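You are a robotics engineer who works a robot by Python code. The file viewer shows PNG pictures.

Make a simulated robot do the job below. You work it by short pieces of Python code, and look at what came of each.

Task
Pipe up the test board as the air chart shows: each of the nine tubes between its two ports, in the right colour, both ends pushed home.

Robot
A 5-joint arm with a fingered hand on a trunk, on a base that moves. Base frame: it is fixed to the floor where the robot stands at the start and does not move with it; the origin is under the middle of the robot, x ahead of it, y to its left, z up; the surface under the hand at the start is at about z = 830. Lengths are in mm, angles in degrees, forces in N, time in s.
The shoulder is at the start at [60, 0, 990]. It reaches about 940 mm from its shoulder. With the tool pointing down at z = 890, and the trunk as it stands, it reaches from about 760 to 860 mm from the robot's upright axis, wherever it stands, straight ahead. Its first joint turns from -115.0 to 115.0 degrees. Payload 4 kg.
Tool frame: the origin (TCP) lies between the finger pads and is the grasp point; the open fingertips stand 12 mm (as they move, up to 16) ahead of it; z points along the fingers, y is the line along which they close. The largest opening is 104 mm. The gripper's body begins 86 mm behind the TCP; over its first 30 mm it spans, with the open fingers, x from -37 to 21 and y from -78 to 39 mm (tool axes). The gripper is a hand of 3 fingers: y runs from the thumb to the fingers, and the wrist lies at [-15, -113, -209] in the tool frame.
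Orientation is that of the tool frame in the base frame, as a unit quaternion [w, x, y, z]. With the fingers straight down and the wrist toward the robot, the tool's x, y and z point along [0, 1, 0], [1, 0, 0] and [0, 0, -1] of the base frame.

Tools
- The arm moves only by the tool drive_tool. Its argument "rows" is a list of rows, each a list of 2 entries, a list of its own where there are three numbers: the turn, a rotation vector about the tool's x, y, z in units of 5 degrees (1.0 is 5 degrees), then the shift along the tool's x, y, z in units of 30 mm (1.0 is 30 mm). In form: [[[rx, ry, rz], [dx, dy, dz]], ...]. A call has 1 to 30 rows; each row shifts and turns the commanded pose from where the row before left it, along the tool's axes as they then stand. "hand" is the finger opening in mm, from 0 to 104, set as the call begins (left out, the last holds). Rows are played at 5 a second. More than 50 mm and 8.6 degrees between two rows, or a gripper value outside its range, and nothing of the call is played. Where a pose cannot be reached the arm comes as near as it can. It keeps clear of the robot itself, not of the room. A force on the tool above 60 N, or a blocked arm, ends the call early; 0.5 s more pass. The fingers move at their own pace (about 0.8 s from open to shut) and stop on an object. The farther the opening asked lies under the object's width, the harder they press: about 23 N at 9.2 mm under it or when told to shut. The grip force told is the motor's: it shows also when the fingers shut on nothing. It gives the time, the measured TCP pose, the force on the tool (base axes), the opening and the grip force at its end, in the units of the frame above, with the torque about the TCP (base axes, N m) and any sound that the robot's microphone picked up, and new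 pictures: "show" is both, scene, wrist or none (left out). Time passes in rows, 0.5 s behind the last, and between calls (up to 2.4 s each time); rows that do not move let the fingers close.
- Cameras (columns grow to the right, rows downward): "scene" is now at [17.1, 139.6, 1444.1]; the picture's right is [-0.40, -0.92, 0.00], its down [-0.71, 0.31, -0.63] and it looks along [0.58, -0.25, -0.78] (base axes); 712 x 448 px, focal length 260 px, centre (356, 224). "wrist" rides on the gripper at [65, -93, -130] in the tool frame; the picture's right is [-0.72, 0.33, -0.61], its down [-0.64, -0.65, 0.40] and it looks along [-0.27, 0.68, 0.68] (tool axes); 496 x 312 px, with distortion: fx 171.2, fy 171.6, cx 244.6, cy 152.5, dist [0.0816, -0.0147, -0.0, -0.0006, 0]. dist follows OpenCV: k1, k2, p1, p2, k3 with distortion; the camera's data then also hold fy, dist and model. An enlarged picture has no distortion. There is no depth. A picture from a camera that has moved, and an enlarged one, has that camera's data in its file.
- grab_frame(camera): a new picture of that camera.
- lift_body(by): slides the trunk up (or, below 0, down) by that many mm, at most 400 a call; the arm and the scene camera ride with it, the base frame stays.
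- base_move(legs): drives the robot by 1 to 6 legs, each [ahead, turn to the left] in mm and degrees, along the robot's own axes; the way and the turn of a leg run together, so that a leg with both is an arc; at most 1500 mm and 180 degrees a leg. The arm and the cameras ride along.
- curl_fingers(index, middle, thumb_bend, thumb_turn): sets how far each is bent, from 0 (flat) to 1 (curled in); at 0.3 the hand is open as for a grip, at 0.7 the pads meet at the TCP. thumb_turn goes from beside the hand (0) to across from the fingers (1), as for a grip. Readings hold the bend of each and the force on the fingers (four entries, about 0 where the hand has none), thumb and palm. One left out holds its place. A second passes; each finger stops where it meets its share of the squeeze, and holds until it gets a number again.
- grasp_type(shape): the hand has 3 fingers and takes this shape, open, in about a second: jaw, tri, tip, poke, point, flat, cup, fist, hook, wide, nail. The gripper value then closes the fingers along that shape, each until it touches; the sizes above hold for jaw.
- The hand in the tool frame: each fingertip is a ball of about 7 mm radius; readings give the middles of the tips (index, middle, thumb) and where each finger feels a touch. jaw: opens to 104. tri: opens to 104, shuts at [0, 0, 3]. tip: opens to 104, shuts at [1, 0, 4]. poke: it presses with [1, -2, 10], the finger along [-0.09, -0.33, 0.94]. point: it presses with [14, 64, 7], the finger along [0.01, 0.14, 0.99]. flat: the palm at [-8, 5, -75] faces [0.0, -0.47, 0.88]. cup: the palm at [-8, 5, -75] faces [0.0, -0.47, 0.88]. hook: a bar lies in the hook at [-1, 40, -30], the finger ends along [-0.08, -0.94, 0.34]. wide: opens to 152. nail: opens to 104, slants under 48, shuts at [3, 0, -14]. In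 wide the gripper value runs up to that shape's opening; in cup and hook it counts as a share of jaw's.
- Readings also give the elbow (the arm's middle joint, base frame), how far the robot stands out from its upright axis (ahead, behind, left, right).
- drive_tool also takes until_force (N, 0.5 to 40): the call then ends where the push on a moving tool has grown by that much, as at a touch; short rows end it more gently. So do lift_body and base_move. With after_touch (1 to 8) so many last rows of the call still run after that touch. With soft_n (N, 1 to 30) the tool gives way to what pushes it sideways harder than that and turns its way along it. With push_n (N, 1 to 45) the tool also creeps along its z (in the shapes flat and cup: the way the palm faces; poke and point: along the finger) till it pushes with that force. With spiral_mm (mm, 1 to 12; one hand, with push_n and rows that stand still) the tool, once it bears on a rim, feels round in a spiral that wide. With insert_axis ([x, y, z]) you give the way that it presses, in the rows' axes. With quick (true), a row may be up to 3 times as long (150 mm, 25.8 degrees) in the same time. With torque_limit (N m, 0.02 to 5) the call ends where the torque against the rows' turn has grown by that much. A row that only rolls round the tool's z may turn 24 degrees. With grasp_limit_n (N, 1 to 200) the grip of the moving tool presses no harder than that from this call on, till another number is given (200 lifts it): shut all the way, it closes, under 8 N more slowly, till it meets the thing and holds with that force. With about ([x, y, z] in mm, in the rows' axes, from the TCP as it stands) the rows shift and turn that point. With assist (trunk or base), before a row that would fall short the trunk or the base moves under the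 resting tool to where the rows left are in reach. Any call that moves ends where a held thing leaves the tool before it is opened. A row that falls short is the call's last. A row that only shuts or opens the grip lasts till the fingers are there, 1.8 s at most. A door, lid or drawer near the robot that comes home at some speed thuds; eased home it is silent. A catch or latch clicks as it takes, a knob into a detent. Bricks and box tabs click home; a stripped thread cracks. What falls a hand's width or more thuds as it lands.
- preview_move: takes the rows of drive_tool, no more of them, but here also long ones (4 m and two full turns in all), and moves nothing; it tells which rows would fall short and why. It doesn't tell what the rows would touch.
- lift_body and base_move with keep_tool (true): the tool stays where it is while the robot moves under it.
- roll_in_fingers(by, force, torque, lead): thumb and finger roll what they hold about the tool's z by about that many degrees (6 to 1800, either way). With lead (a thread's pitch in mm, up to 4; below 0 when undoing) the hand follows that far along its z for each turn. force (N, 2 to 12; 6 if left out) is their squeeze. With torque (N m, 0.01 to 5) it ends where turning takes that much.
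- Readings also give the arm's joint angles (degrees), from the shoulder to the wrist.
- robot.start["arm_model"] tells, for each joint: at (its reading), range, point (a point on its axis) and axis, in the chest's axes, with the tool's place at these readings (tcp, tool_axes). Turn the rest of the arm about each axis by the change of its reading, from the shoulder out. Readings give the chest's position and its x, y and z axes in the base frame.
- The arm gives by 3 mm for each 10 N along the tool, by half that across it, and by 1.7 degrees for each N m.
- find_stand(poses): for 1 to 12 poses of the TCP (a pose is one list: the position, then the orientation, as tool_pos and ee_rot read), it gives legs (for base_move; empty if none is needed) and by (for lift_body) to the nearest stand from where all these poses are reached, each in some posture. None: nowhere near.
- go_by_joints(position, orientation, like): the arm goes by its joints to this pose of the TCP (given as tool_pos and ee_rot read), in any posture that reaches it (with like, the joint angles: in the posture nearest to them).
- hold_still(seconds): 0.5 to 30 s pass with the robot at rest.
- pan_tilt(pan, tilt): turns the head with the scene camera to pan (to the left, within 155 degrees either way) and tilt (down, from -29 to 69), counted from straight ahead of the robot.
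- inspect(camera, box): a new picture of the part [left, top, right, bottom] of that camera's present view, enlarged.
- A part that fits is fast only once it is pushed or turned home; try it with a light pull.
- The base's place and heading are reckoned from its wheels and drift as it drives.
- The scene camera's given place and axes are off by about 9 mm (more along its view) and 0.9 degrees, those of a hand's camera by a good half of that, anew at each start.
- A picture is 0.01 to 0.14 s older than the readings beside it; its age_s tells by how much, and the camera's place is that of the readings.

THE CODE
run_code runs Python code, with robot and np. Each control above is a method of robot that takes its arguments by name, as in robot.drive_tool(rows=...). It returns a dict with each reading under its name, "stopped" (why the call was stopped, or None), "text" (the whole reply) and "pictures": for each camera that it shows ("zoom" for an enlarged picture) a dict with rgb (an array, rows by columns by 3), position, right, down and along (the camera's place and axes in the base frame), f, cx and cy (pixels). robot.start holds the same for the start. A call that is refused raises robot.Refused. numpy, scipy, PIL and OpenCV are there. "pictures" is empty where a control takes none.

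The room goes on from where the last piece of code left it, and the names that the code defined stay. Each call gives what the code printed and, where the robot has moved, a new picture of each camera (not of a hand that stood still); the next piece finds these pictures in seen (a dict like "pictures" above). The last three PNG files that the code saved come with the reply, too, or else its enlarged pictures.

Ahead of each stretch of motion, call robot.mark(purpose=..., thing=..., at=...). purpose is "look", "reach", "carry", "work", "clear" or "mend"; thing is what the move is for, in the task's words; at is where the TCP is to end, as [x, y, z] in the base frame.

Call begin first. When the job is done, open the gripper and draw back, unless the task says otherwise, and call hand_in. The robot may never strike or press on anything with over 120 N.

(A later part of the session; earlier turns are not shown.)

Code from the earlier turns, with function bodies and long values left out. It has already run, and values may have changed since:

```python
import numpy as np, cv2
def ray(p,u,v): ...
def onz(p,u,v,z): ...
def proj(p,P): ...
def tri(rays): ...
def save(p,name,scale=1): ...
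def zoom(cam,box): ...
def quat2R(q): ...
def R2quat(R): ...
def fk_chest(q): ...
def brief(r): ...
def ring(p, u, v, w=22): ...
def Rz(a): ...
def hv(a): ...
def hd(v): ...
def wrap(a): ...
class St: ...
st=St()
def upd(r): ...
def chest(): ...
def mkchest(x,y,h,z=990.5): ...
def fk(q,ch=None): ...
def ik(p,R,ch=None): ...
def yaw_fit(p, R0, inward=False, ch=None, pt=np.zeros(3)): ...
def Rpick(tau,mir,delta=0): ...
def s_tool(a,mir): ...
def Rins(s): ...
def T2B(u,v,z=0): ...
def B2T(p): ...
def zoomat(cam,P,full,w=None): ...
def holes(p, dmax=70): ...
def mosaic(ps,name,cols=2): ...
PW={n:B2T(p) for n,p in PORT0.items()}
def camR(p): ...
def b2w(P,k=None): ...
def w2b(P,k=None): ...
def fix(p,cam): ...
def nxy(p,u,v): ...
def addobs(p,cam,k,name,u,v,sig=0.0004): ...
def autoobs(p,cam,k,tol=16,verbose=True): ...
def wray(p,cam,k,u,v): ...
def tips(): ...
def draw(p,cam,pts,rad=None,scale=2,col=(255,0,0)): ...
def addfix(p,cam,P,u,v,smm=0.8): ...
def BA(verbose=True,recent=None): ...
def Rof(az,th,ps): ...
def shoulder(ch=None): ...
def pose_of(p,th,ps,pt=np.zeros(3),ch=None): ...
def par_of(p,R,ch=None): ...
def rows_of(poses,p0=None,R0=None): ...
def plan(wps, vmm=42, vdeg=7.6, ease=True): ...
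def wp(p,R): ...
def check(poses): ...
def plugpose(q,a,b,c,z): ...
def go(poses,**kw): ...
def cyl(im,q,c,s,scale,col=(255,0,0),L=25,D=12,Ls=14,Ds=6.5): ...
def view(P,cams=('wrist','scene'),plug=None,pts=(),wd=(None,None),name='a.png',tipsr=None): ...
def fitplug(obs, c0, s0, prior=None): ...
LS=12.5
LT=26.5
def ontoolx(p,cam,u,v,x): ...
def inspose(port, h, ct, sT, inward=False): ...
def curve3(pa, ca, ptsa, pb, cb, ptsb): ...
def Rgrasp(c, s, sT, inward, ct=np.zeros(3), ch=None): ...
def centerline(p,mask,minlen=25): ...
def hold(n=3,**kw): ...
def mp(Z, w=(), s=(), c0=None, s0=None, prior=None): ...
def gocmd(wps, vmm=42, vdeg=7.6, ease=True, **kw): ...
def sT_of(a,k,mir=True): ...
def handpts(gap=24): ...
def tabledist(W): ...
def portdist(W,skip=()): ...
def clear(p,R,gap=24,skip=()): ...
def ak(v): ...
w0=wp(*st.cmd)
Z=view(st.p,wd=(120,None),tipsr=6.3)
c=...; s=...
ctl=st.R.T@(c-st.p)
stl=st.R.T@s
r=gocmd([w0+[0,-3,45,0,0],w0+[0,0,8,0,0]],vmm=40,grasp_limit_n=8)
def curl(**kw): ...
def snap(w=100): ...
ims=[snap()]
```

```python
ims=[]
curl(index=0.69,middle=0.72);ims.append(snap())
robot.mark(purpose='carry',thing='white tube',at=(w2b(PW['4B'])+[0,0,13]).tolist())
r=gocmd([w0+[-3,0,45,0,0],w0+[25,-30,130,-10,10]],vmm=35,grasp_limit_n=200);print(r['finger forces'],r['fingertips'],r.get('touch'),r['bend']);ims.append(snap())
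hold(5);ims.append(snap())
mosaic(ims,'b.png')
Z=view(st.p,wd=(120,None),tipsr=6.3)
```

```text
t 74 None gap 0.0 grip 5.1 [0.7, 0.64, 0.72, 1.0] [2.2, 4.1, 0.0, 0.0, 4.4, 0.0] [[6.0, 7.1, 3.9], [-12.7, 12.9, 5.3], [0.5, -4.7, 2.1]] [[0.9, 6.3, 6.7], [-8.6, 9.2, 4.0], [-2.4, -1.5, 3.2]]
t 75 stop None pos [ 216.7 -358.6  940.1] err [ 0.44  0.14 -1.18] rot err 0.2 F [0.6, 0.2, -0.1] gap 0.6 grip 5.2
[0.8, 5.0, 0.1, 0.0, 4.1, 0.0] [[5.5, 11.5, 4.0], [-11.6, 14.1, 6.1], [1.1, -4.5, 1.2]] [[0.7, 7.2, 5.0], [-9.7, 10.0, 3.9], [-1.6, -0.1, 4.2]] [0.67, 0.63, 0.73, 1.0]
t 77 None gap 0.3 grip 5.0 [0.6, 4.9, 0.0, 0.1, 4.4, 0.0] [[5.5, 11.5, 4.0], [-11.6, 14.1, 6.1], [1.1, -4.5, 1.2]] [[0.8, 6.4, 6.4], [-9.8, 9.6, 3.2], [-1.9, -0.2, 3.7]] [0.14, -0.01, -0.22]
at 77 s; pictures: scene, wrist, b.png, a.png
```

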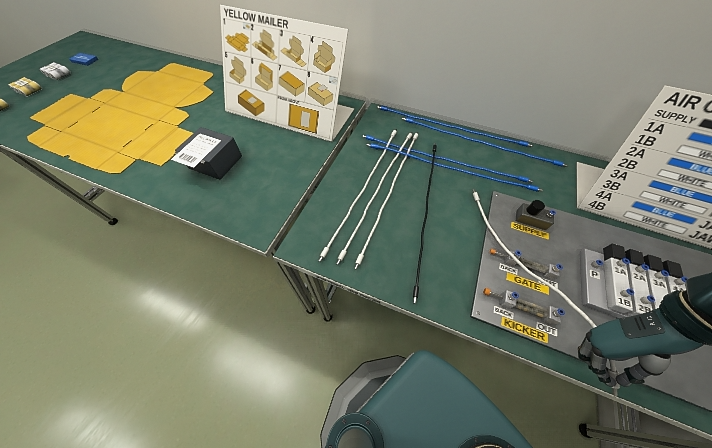

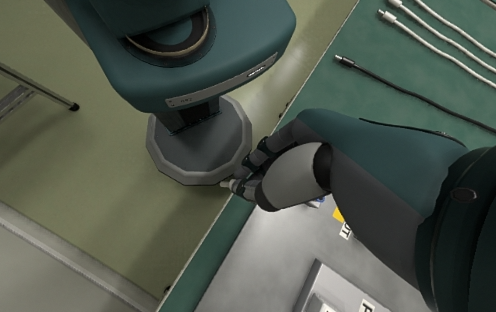

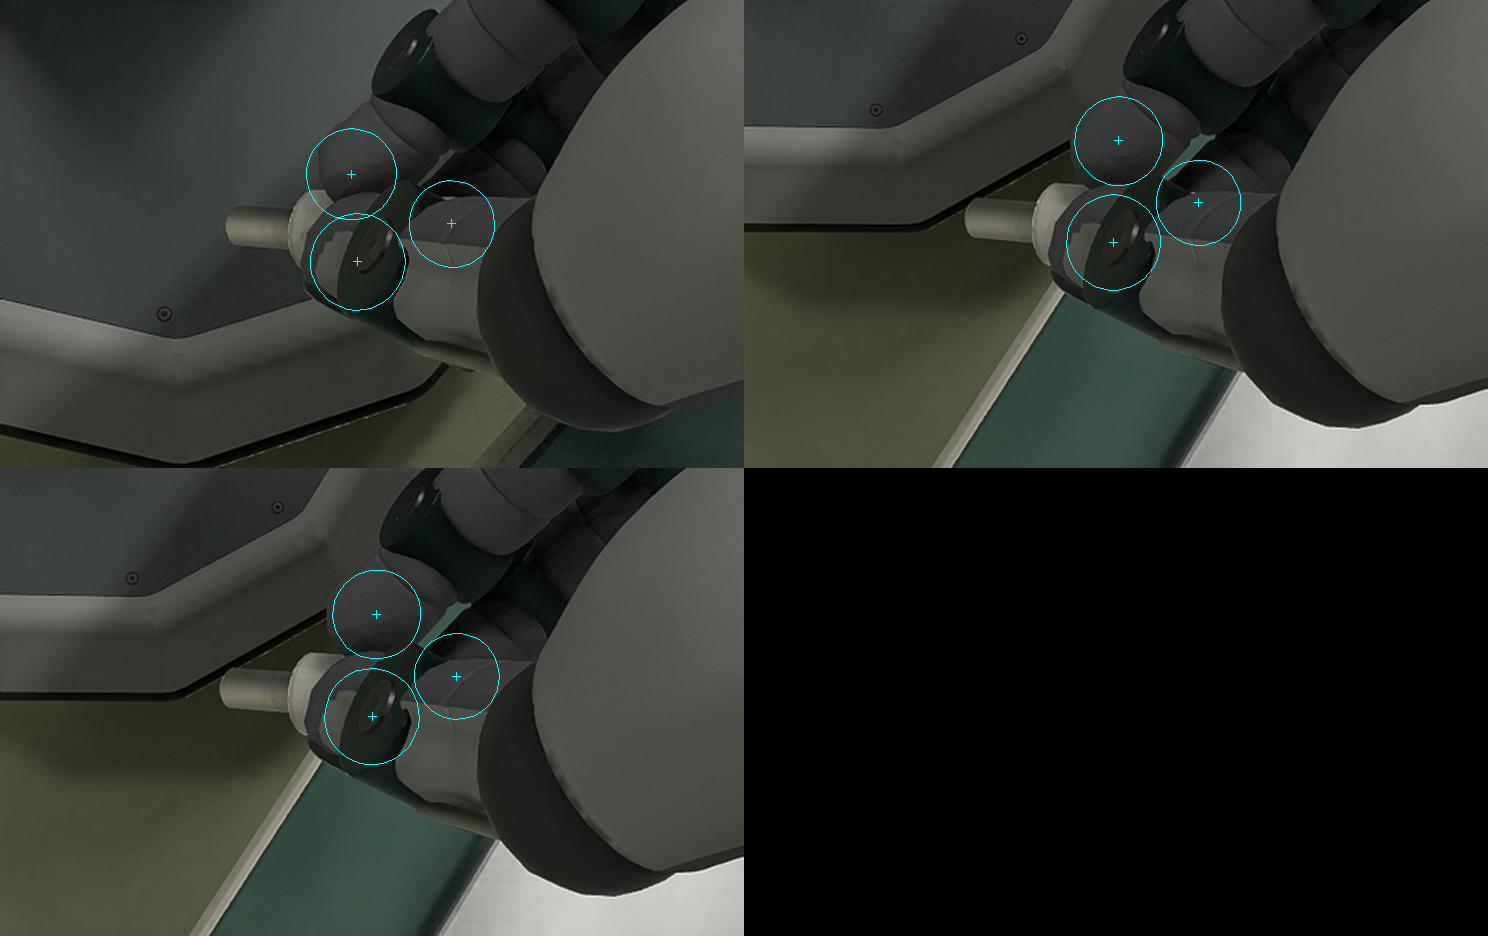

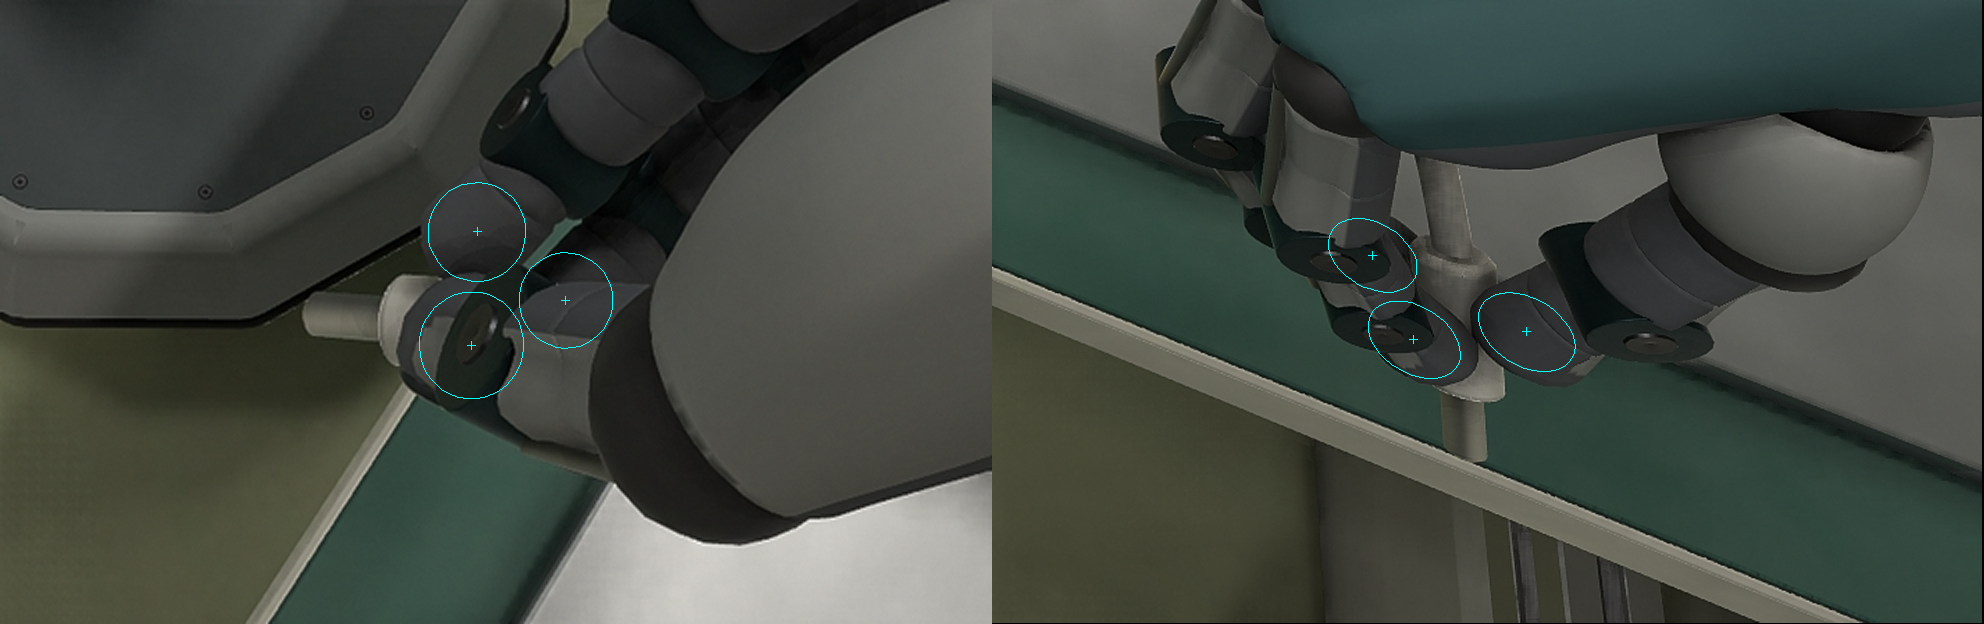

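```python
c,s=mp(Z,w=[(LT,313,313),(LS,402,320)],s=[(LT,1466,452),(LS,1463,382),(-LS,1453,258)],c0=st.p+st.R@np.array([-3,4,3]),s0=st.R@np.array([.4,0,.9]),prior=st.p+st.R@np.array([-4.7,4.5,3.5]))
ctl=st.R.T@(c-st.p);stl=st.R.T@s;print(ctl,stl,ak(stl),'tip',ctl+LT*stl)
p,R=inspose('4B',14,ctl,stl);print(p,ik(p,R))
w1=wp(p,R);wn=wp(*st.cmd)
r=gocmd([np.r_[270,-430,1040,0.65*wn[3:]+0.35*w1[3:]],np.r_[355,-535,1020,0.15*wn[3:]+0.85*w1[3:]],w1],vmm=36);print(r['finger forces'],r['fingertips'],r.get('touch'),r['bend'])
Z=view(w2b(PW['4B'])+[0,0,15],wd=(120,None),tipsr=6.3)
```

```text
fit cost 0.9
c [ 216.24 -360.34  931.28] s [-0.75 -0.35 -0.57] hd -155 pitch -35
[-2.31  3.76  7.19] [ 0.48 -0.02  0.88] (np.float64(28.609999228067995), np.float64(-1.1075696131399784)) tip [10.38  3.25 30.45]
[ 387.77 -552.87  945.35] (array([  9.17,   4.44,   0.  , 124.16,   0.  ,   4.98, -41.38]), np.float64(1.976940409307033e-05), True)
t 81 stop None pos [ 390.1 -555.4  946. ] err [ 2.33 -2.53  0.65] rot err 0.2 F [0.1, 0.3, -0.6] gap 0.0 grip 4.1
[0.0, 4.4, 0.0, 0.1, 4.6, 0.0] [[5.9, 8.7, 3.5], [-11.6, 14.1, 6.1], [1.1, -4.5, 1.2]] [None, [-8.8, 10.3, 4.1], [-1.9, 2.0, 2.7]] [0.69, 0.63, 0.73, 1.0]
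at 81 s; pictures: scene, wrist, a.png
```

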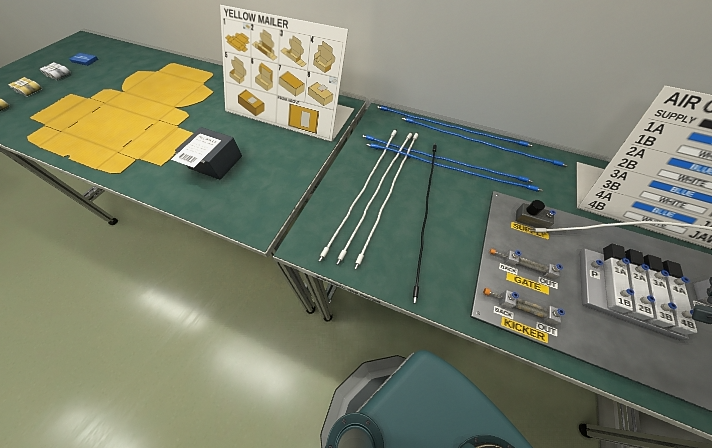

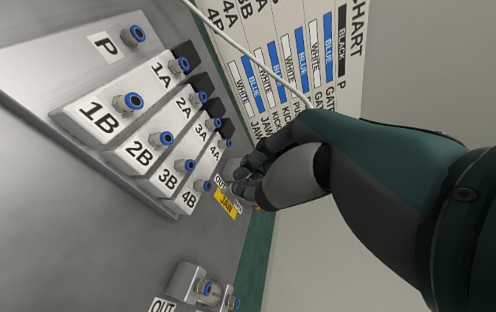

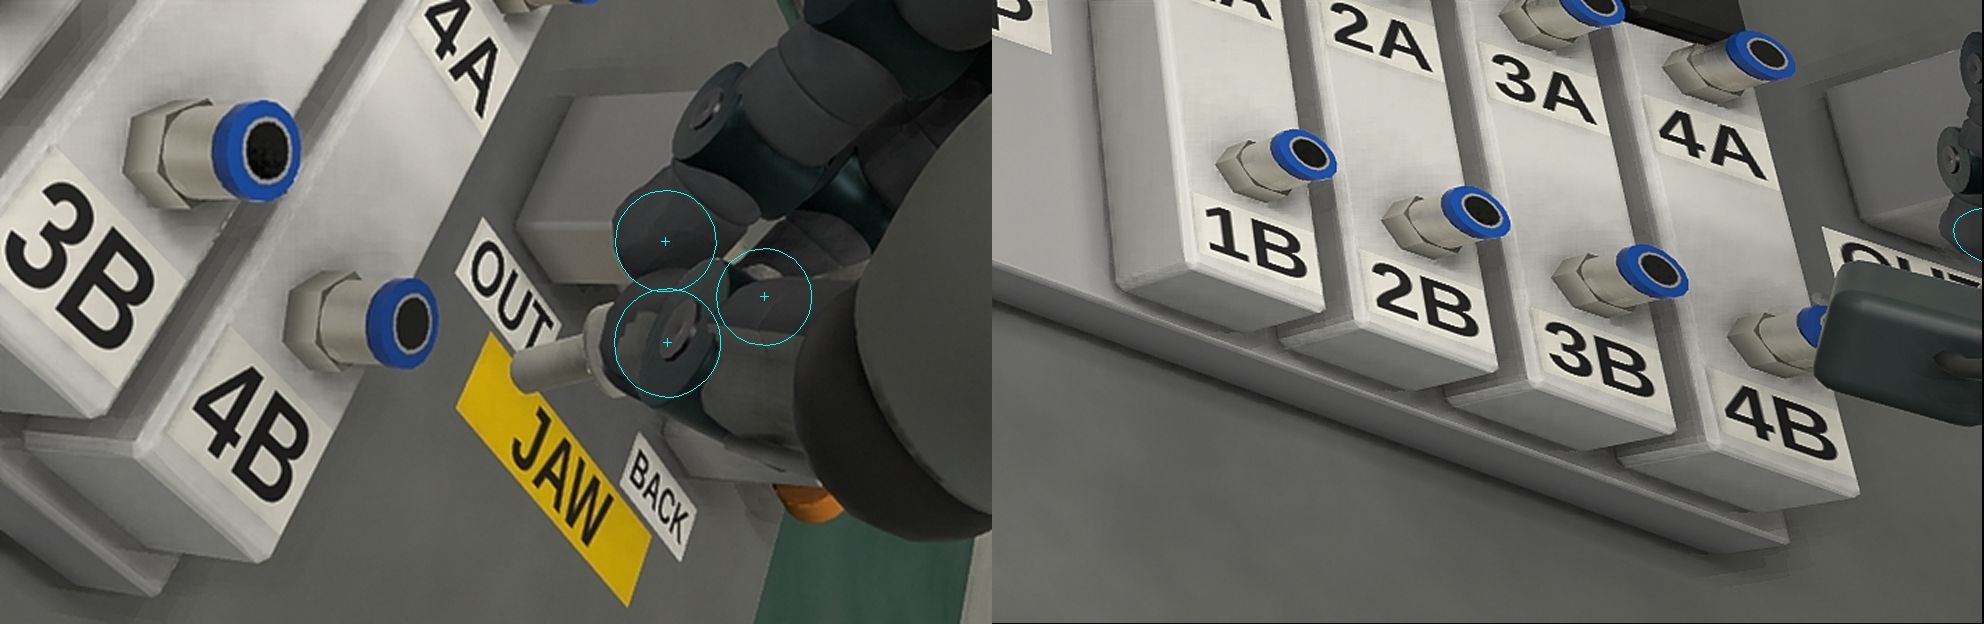

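```python
robot.mark(purpose='look',thing='port 4B')
r=upd(robot.pan_tilt(pan=-12,tilt=48));print(r['finger forces'],r['fingertips'],r.get('touch'),r['bend'])
Z=view(w2b(PW['4B'])+[0,0,20],wd=(100,None),pts=[w2b(PW['4B'])])
```

```text
[0.0, 4.5, 0.0, 0.0, 4.7, 0.0] [[5.9, 8.7, 3.5], [-11.6, 14.1, 6.1], [2.1, -4.4, 1.8]] [None, [-9.4, 10.3, 3.8], [-1.4, 1.5, 2.9]] [0.69, 0.63, 0.73, 1.0]
at 83 s; pictures: scene, wrist, a.png
```

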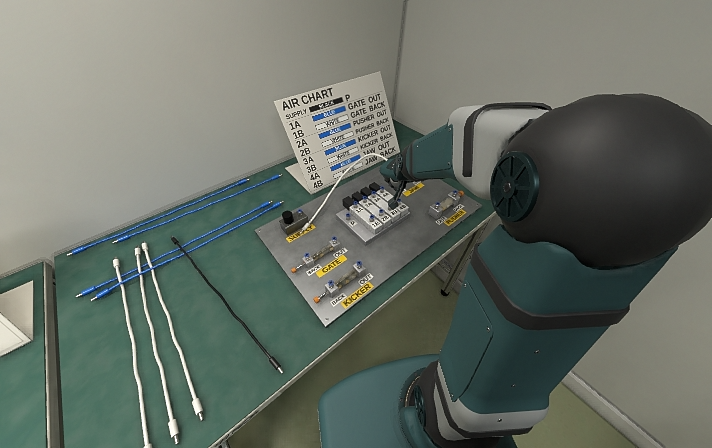

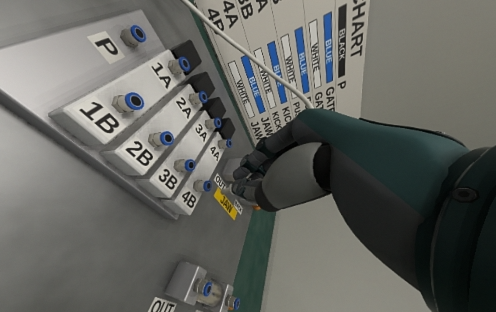

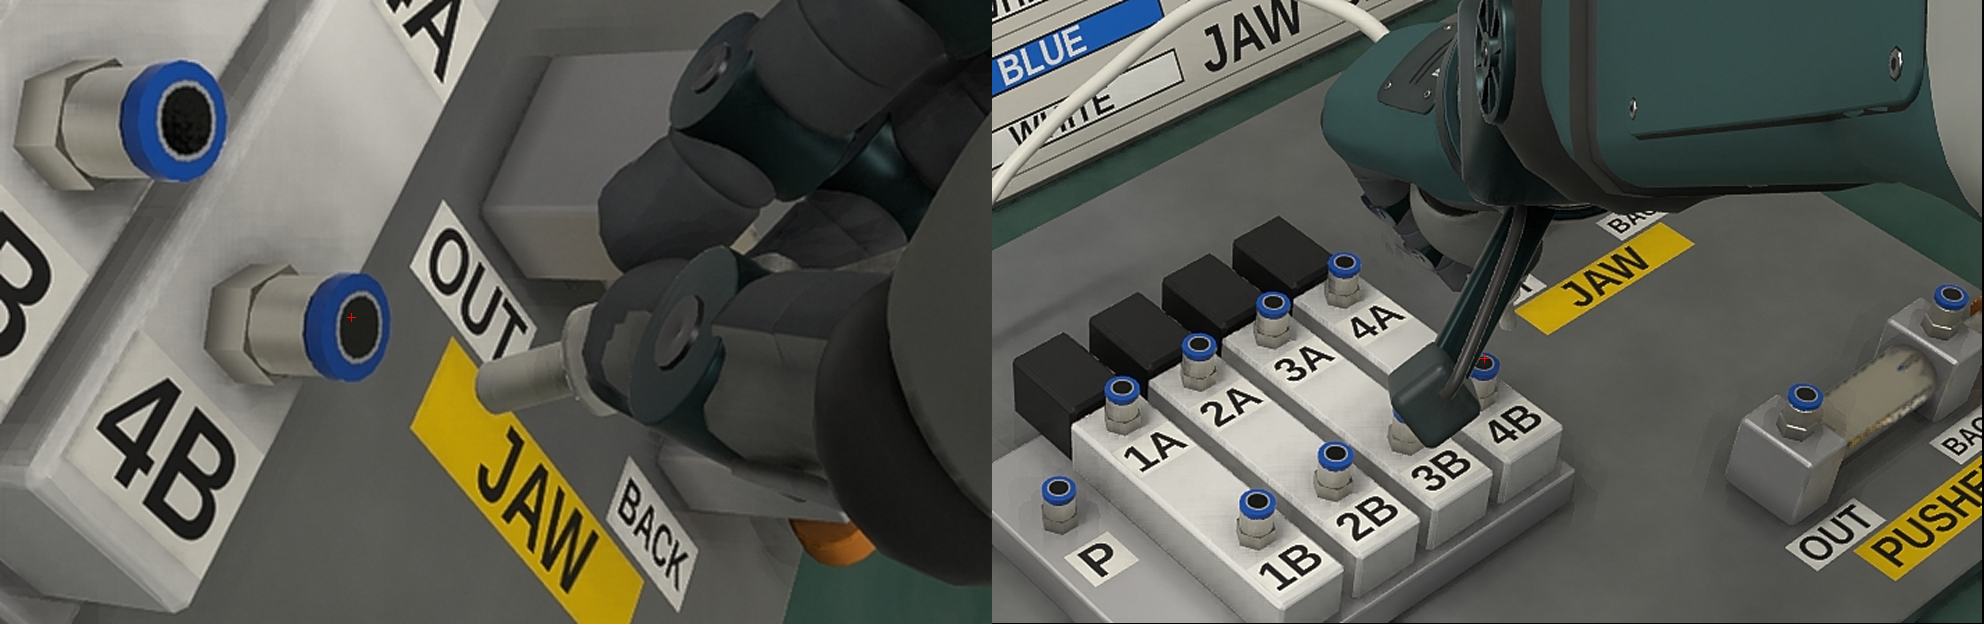

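```python
for b in ([105,15,215,125],[140,115,240,200]): autoobs(zoom('wrist',b),'wrist',2,4)
autoobs(Z['scene'],'scene',2,5)
BA()
P4=w2b(PW['4B'])
c,s=mp(Z,w=[(LT,492,388),(LS,603,360)],s=[(LT,1508,322)],c0=st.p+st.R@np.array([-3,4,7]),s0=st.R@np.array([.4,-.3,.85]),prior=st.p+st.R@np.array([-5.4,5.9,3.4]))
ctl=st.R.T@(c-st.p);stl=st.R.T@s;print(ctl,stl,ak(stl),'tip',ctl+LT*stl,'tip-port',c+LT*s-P4,'tilt',np.degrees(np.arccos(-s[2])))
Z2=view(P4+[0,0,20],wd=(100,None),pts=[P4],plug=(c,s))
p,R=inspose('4B',4,ctl,stl);print(p,ik(p,R),par_of(p,R),clear(*inspose('4B',-14,ctl,stl),12,('4B',)))
```

```text
wrist [('3A', np.float64(1.3)), ('1B', np.float64(1.1)), ('2A', np.float64(1.2)), ('1A', np.float64(1.2)), ('P', np.float64(1.0))]
wrist [('4B', np.float64(1.3)), ('3B', np.float64(1.2)), ('4A', np.float64(1.3)), ('2B', np.float64(1.1)), ('3A', np.float64(1.2))]
scene [('1B', np.float64(1.8)), ('P', np.float64(1.8)), ('2B', np.float64(1.7)), ('PO', np.float64(1.5)), ('1A', np.float64(1.8)), ('2A', np.float64(1.7)), ('3A', np.float64(1.7)), ('PB', np.float64(1.5)), ('4A', np.float64(1.6))]
res mm rms 0.06 max 0.23 n 111 cal {'scene': array([ 0.14,  8.88, 21.97, -0.03,  0.37,  0.21]), 'wrist': array([-1.44, -0.36, -4.19, -0.41,  0.08, -0.24])} sd [0.65 0.88 0.7  0.06 0.06 0.07 0.29 0.22 0.45 0.04 0.04 0.07] stand [  9.18 -22.9    5.98]
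fit cost 1.1
c [ 393.07 -562.97  942.82] s [-0.27 -0.09 -0.96] hd -163 pitch -73
[-4.83  4.41  6.57] [ 0.34 -0.27  0.9 ] (np.float64(20.558965194662278), np.float64(-15.766786188533747)) tip [ 4.13 -2.79 30.45] tip-port [-3.82 -6.21 16.98] tilt 16.59543834918965
[ 387.4  -550.58  934.03] (array([ 10.29,   3.96,   0.  , 132.18,   0.  , -12.34, -24.  ]), np.float64(0.0046550367093927845), True) (np.float64(33.789890555309455), np.float64(-24.00197385444721)) (17.5, [0.0, -16.0, 3.0])
at 84 s; pictures: a.png
```

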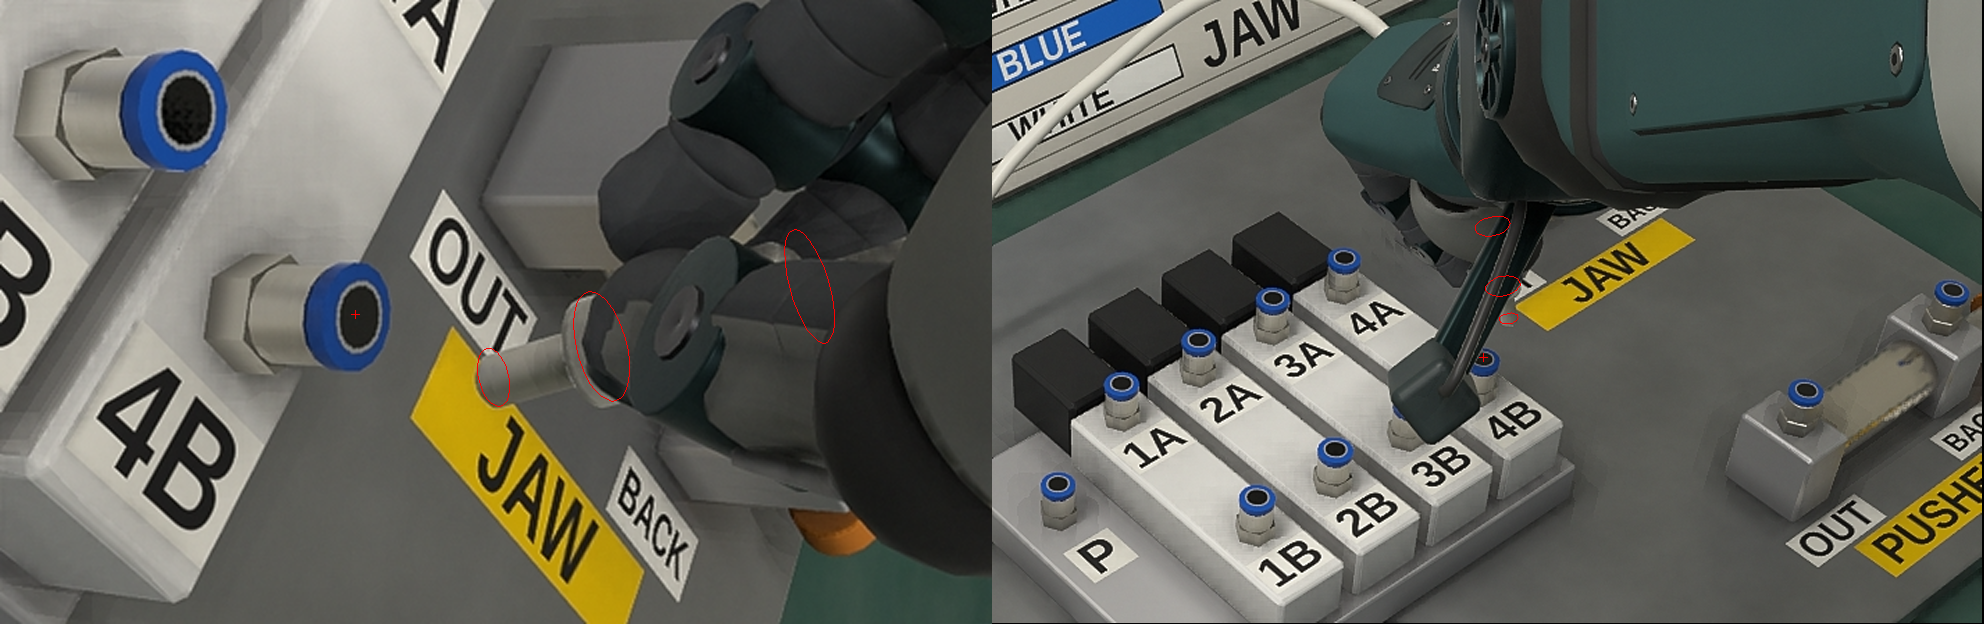

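```python
robot.mark(purpose='carry',thing='white tube',at=(p-[0,0,18]).tolist())
st.cmd=None
r=gocmd([wp(p,R)],vmm=12,vdeg=5);print(r['finger forces'],r['fingertips'],r.get('touch'),r['bend'])
def plugnow(): return st.p+st.R@ctl,st.R@stl
Z=view(P4+[0,0,12],wd=(83,None),pts=[P4],plug=plugnow())
```

```text
t 86 stop None pos [ 388.  -548.1  933.3] err [ 0.6   2.48 -0.73] rot err 0.3 F [-0.1, 0.2, -0.5] gap 0.0 grip 4.5
[0.0, 4.6, 0.0, 0.0, 4.7, 0.1] [[5.9, 8.7, 3.5], [-11.6, 14.1, 6.1], [2.1, -4.4, 1.8]] [None, [-9.8, 9.7, 3.7], [-0.7, 0.3, 3.5]] [0.69, 0.63, 0.73, 1.0]
at 85 s; pictures: scene, wrist, a.png
```

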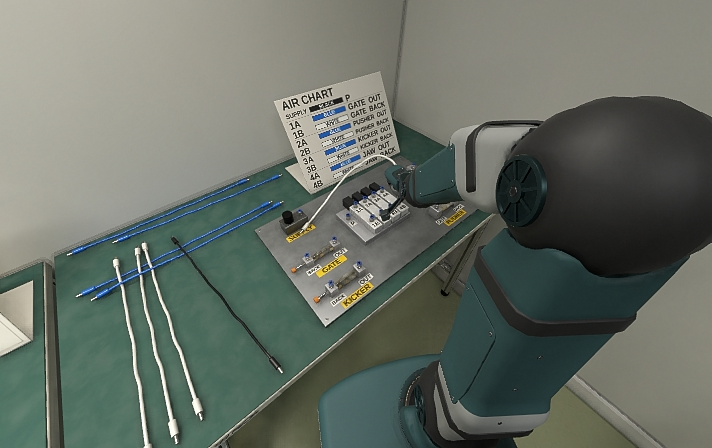

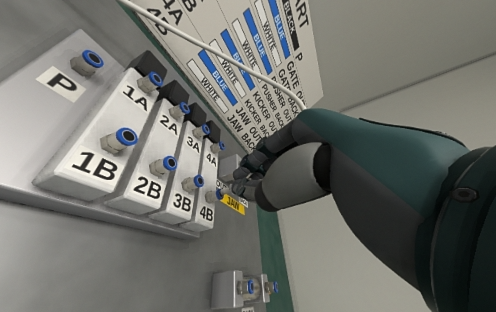

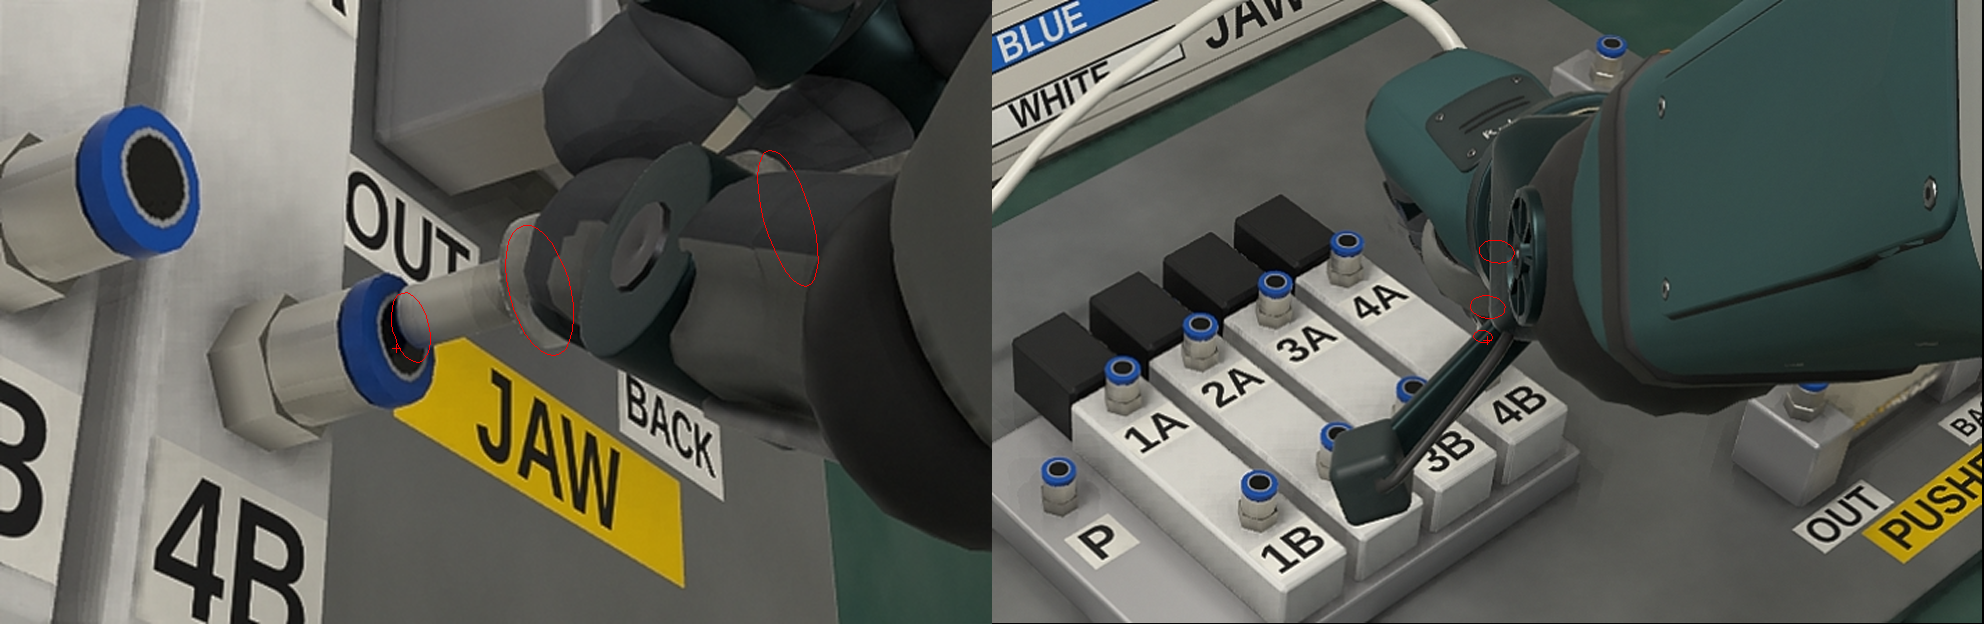

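```python
def shift(d,n=1,**kw):
    # straight shift of the commanded pose by d (base frame), keeping the wrist angles
    d=np.array(d,float);th,ps=par_of(st.p,st.R)
    P=[pose_of(st.p+d*(i+1)/n,th,ps) for i in range(n)]
    r=go(P,**kw)
    st.cmd=None if (r['stopped'] or 'push_n' in kw or st.cmd is None) else pose_of(st.cmd[0]+d,*par_of(*st.cmd))
    return r
def tipoff(port): 
    c,s=plugnow();return c+LT*s-w2b(PW[port])
print(tipoff('4B'))
r=shift([-0.9,-2.7,-0.5]);print(tipoff('4B'))
def wsnap(box=(180,160,263,212),pts=()):
    z=zoom('wrist',box);im=draw(z,'wrist',list(pts),None,1.5);c,s=plugnow();return cyl(im,fix(z,'wrist'),c,s,1.5)
ims=[wsnap(pts=[P4])]
robot.mark(purpose='work',thing='white tube into port 4B',at=(st.p-[0,0,17]).tolist())
r=shift([0,0,-10],5,until_force=2.5);print(tipoff('4B'),r['finger forces'],r['fingertips'],r.get('touch'));ims.append(wsnap(pts=[P4]))
mosaic(ims,'a.png')
```

```text
[0.57 2.44 3.28]
t 86 stop None pos [ 387.5 -552.5  929.9] err [ 0.4 -1.7 -2.9] rot err 0.2 F [-0.2, 0.1, -0.9] gap 0.0 grip 4.2
[ 0.08 -1.89 -0.15]
t 87 stop stopped in row 3: the force on the tool changed by as much as was asked; the commanded pose now lies on the row's line, as far along as the tool got pos [ 387.3 -552.4  929.5] err [-0.2  0.1  9.6] rot err 0.1 F [0.6, -0.4, 0.0] gap 0.0 grip 4.3
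[-0.09 -1.85 -0.53] [0.0, 4.8, 0.1, 0.1, 4.8, 0.0] [[5.9, 8.7, 3.5], [-11.6, 14.1, 6.1], [2.1, -4.4, 1.8]] [None, [-9.7, 10.8, 3.7], [-1.4, 1.7, 3.2]]
at 87 s; pictures: scene, wrist, a.png
```

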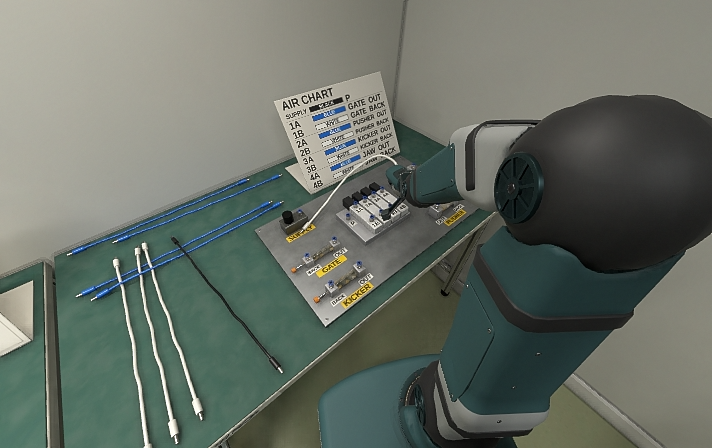

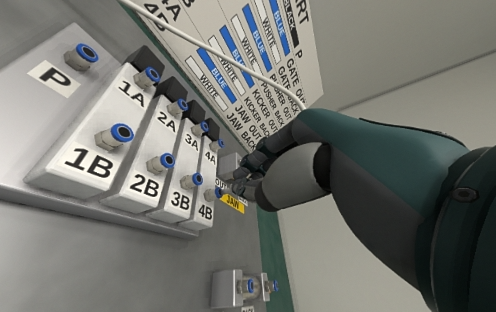

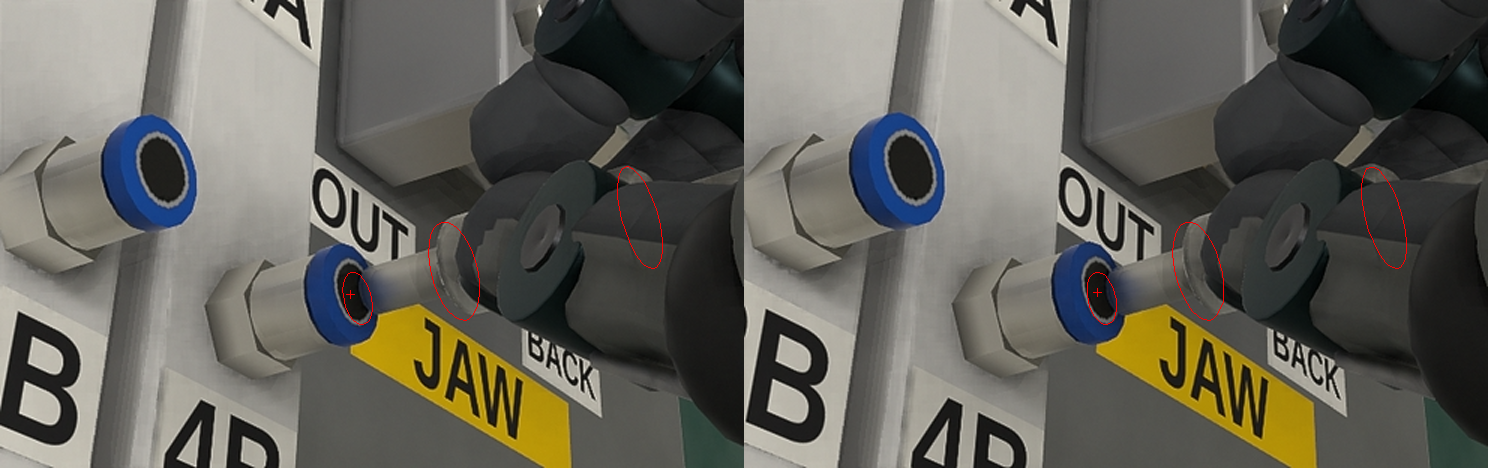

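```python
z=zoom('wrist',[195,172,255,210]);im=draw(z,'wrist',[P4],None,3);save(im,'a.png');print(z['f'],z['position'],P4)
q=fix(z,'wrist');print([proj(q,P4+np.array(d))*3 for d in ([0,0,0],[0,0,3],[3,0,0],[0,3,0])],hd(P4-q['position']))
```

```text
1420.4 [ 323.7 -408.  1002.8] [ 389.66 -559.02  900.44]
[array([611.22, 506.4 ]), array([667.61, 490.11]), array([609.69, 442.46]), array([572.96, 488.73])] -66.39232790038638
at 87 s; pictures: a.png
```

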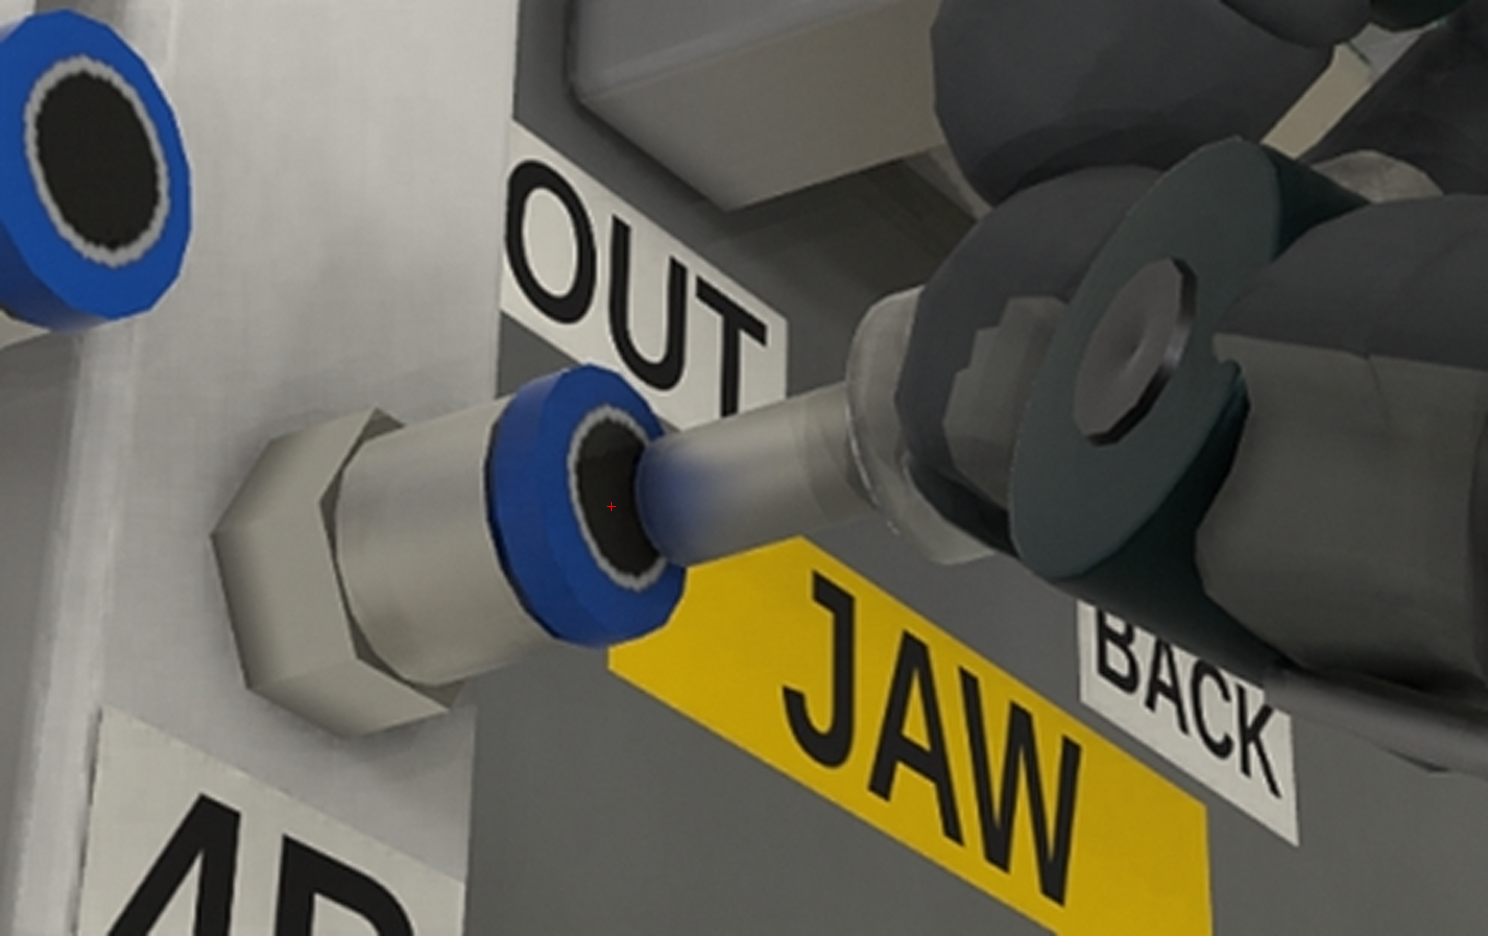

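```python
def path(ds,settle=2,**kw):
    # small shifts (each from the present pose), wrist angles kept
    th,ps=par_of(st.p,st.R);P=[pose_of(st.p+np.array(d,float),th,ps) for d in ds];P+=[P[-1]]*settle
    r=go(P,**kw);st.cmd=None;return r
def big(P,name='a.png',box=(195,168,255,206),sc=2.4,plug=False):
    z=zoom('wrist',box);im=draw(z,'wrist',[P],None,sc)
    if plug: cyl(im,fix(z,'wrist'),*plugnow(),sc)
    save(im,name);q=fix(z,'wrist');o=proj(q,P)*sc
    print('port px',o,'per mm x,y,z',[proj(q,P+np.array(d))*sc-o for d in np.eye(3)]);return z
r=path([[0,0,3],[-1.1,4.0,3]])
z=big(P4,plug=True)
```

```text
t 88 stop None pos [ 386.1 -547.   934.2] err [-0.1  1.4  1.7] rot err 0.3 F [-1.0, 0.4, -0.9] gap 0.0 grip 4.8
port px [506.95 476.3 ] per mm x,y,z [array([ -0.39, -16.65]), array([-9.8 , -4.61]), array([14.59, -4.2 ])]
at 88 s; pictures: scene, wrist, a.png
```

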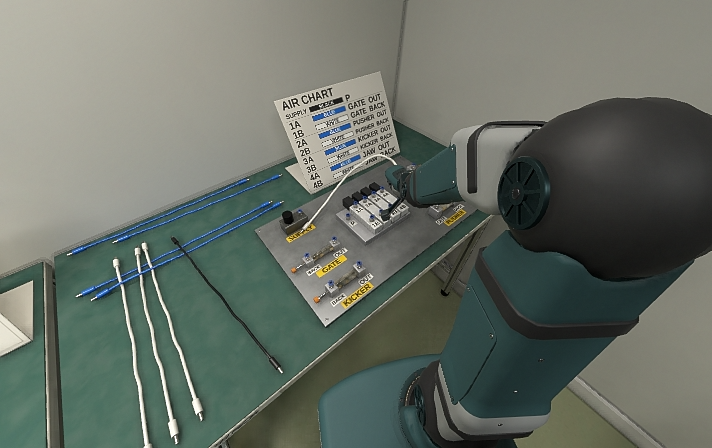

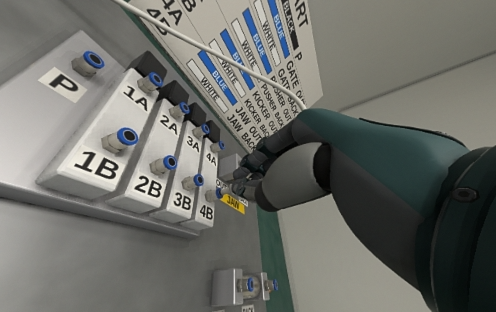

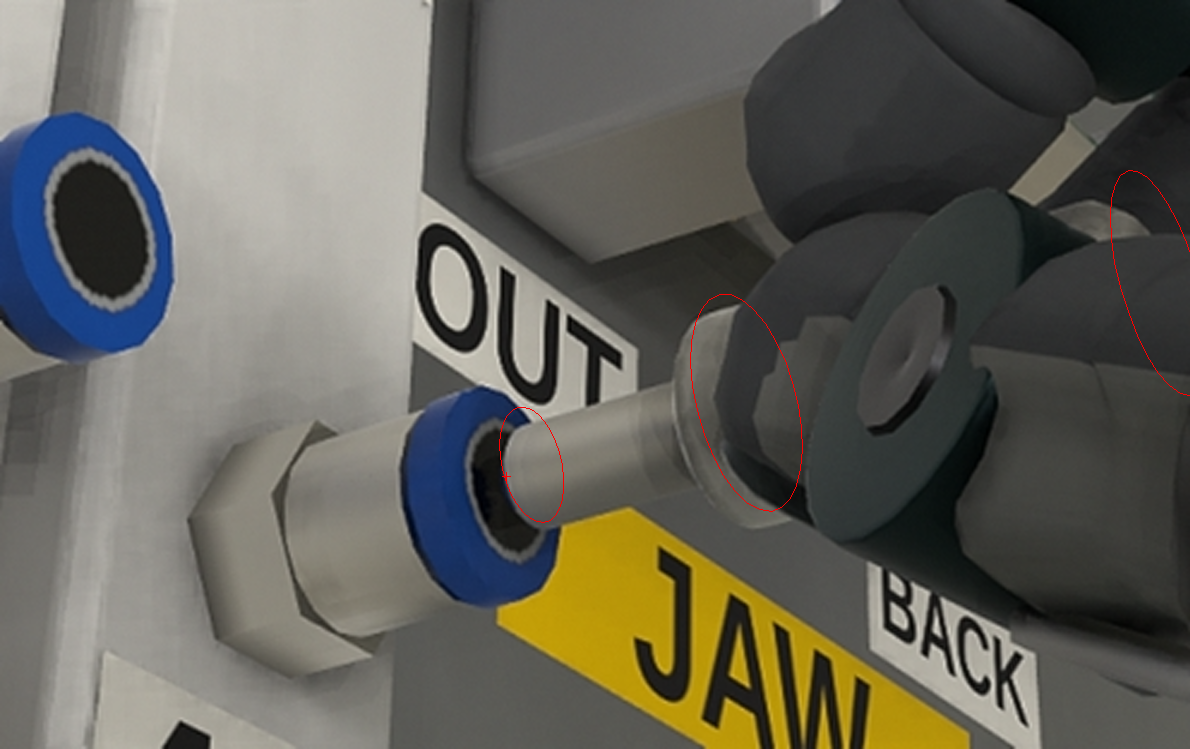

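```python
r=path([[0,-0.3,-2*i] for i in range(1,7)],settle=0,until_force=3);print(r['finger forces'],r['fingertips'],r.get('touch'),r.get('heard'))
z=big(P4,plug=True)
```

```text
t 90 stop stopped in row 6: the force on the tool changed by as much as was asked; the commanded pose now lies on the row's line, as far along as the tool got pos [ 386.8 -547.4  927.7] err [ 0.7 -0.1  5.5] rot err 0.2 F [-0.7, 0.2, -0.2] gap 0.0 grip 4.9
[0.1, 4.9, 0.0, 0.0, 4.6, 0.1] [[5.9, 8.7, 3.5], [-11.6, 14.1, 6.1], [0.9, -3.0, 0.9]] [None, [-10.2, 9.8, 4.0], [-1.2, 1.3, 3.5]] None
port px [601.7 468. ] per mm x,y,z [array([ -0.67, -16.95]), array([-9.6 , -4.76]), array([15.05, -4.31])]
at 90 s; pictures: scene, wrist, a.png
```

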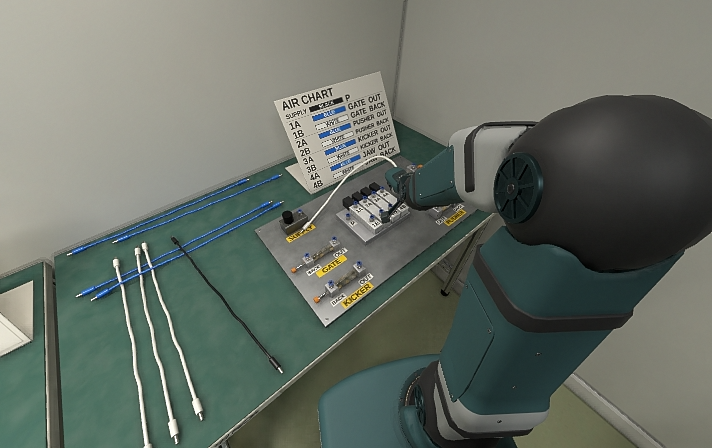

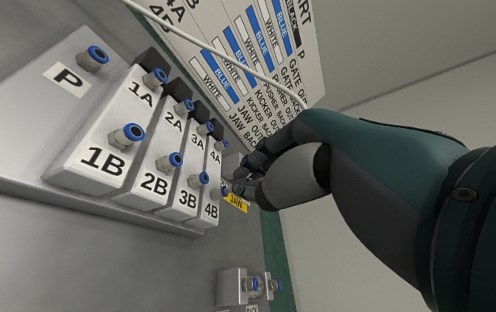

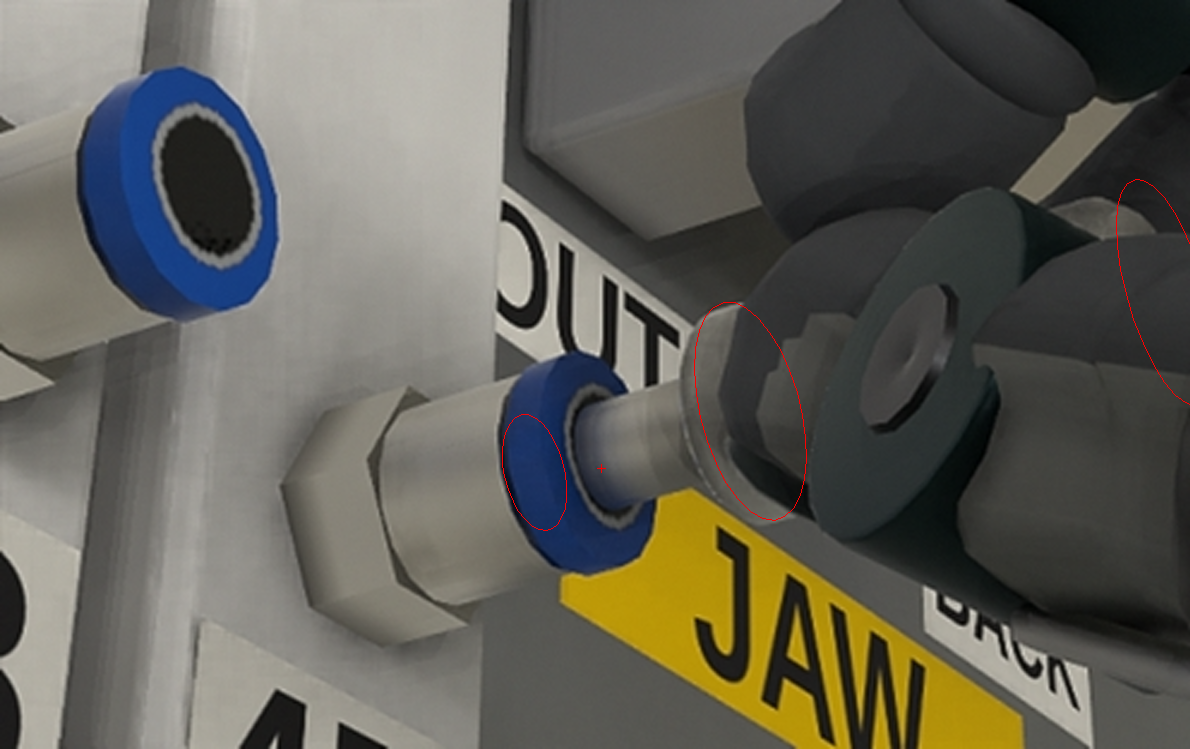

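```python
curl(middle=0.85,index=0.72,thumb_bend=0.78)
z0=st.p[2]
r=path([[0,0,-1.5*i] for i in range(1,11)],settle=0,until_force=18);print(r['text'])
z=big(P4,plug=True)
```

```text
t 93 None gap 0.0 grip 11.9 [0.7, 0.64, 0.72, 1.0] [0.0, 10.9, 0.0, 0.1, 13.4, 0.1] [[5.4, 7.6, 3.1], [-11.2, 12.8, 4.8], [2.7, -1.5, 0.5]] [None, [-9.3, 9.5, 4.5], [1.5, 2.0, 2.4]]
t 95 stop None pos [ 386.7 -548.9  919.8] err [-0.1 -1.4  7.2] rot err 0.7 F [-1.8, 0.2, 15.5] gap 0.0 grip 15.6
clock: 95.3
tool_pos: [386.7, -548.9, 919.8]
ee_rot: [0.215, 0.828, 0.512, -0.072]
wrist_force: [-1.8, 0.2, 15.5]
ft_torque: [-0.09, -0.02, -0.01]
finger_gap: 0.0
grip_force: 15.6
shape: fingers
bend: [0.7, 0.64, 0.72, 1.0]
finger forces: [0.0, 14.0, 0.0, 0.1, 17.6, 0.0]
fingertips: [[5.4, 7.6, 3.1], [-11.8, 14.4, 5.0], [3.3, -1.6, -0.2]]
touch: [-, [-8.7, 11.2, 3.6], [-0.3, 1.9, 3.5]]
joint angles: [10.2, 5.6, 0.0, 133.6, 0.0, -16.0, -24.0]
elbow: [71.2, -250.0, 1321.2]
joints allow a turn about the tool's z of: [0.0, 0.0]
trunk travel left (down, up): [-503.0, 487.0]
robot x, y, heading: [-32.2, -171.9, -32.8]
stands out: [599.0, 286.0, 326.0, 326.0]
chest position: [-34.0, -169.2, 990.2]
chest axes: [[0.8381, -0.5456, 0.0011], [0.5456, 0.8381, -0.0002], [-0.0008, 0.0007, 1.0]]
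head pan, tilt: [-12.0, 47.9]
port px [711.57 393.88] per mm x,y,z [array([ -1.12, -16.98]), array([-9.19, -5.13]), array([15.53, -4.6 ])]
at 95 s; pictures: scene, wrist, a.png
```

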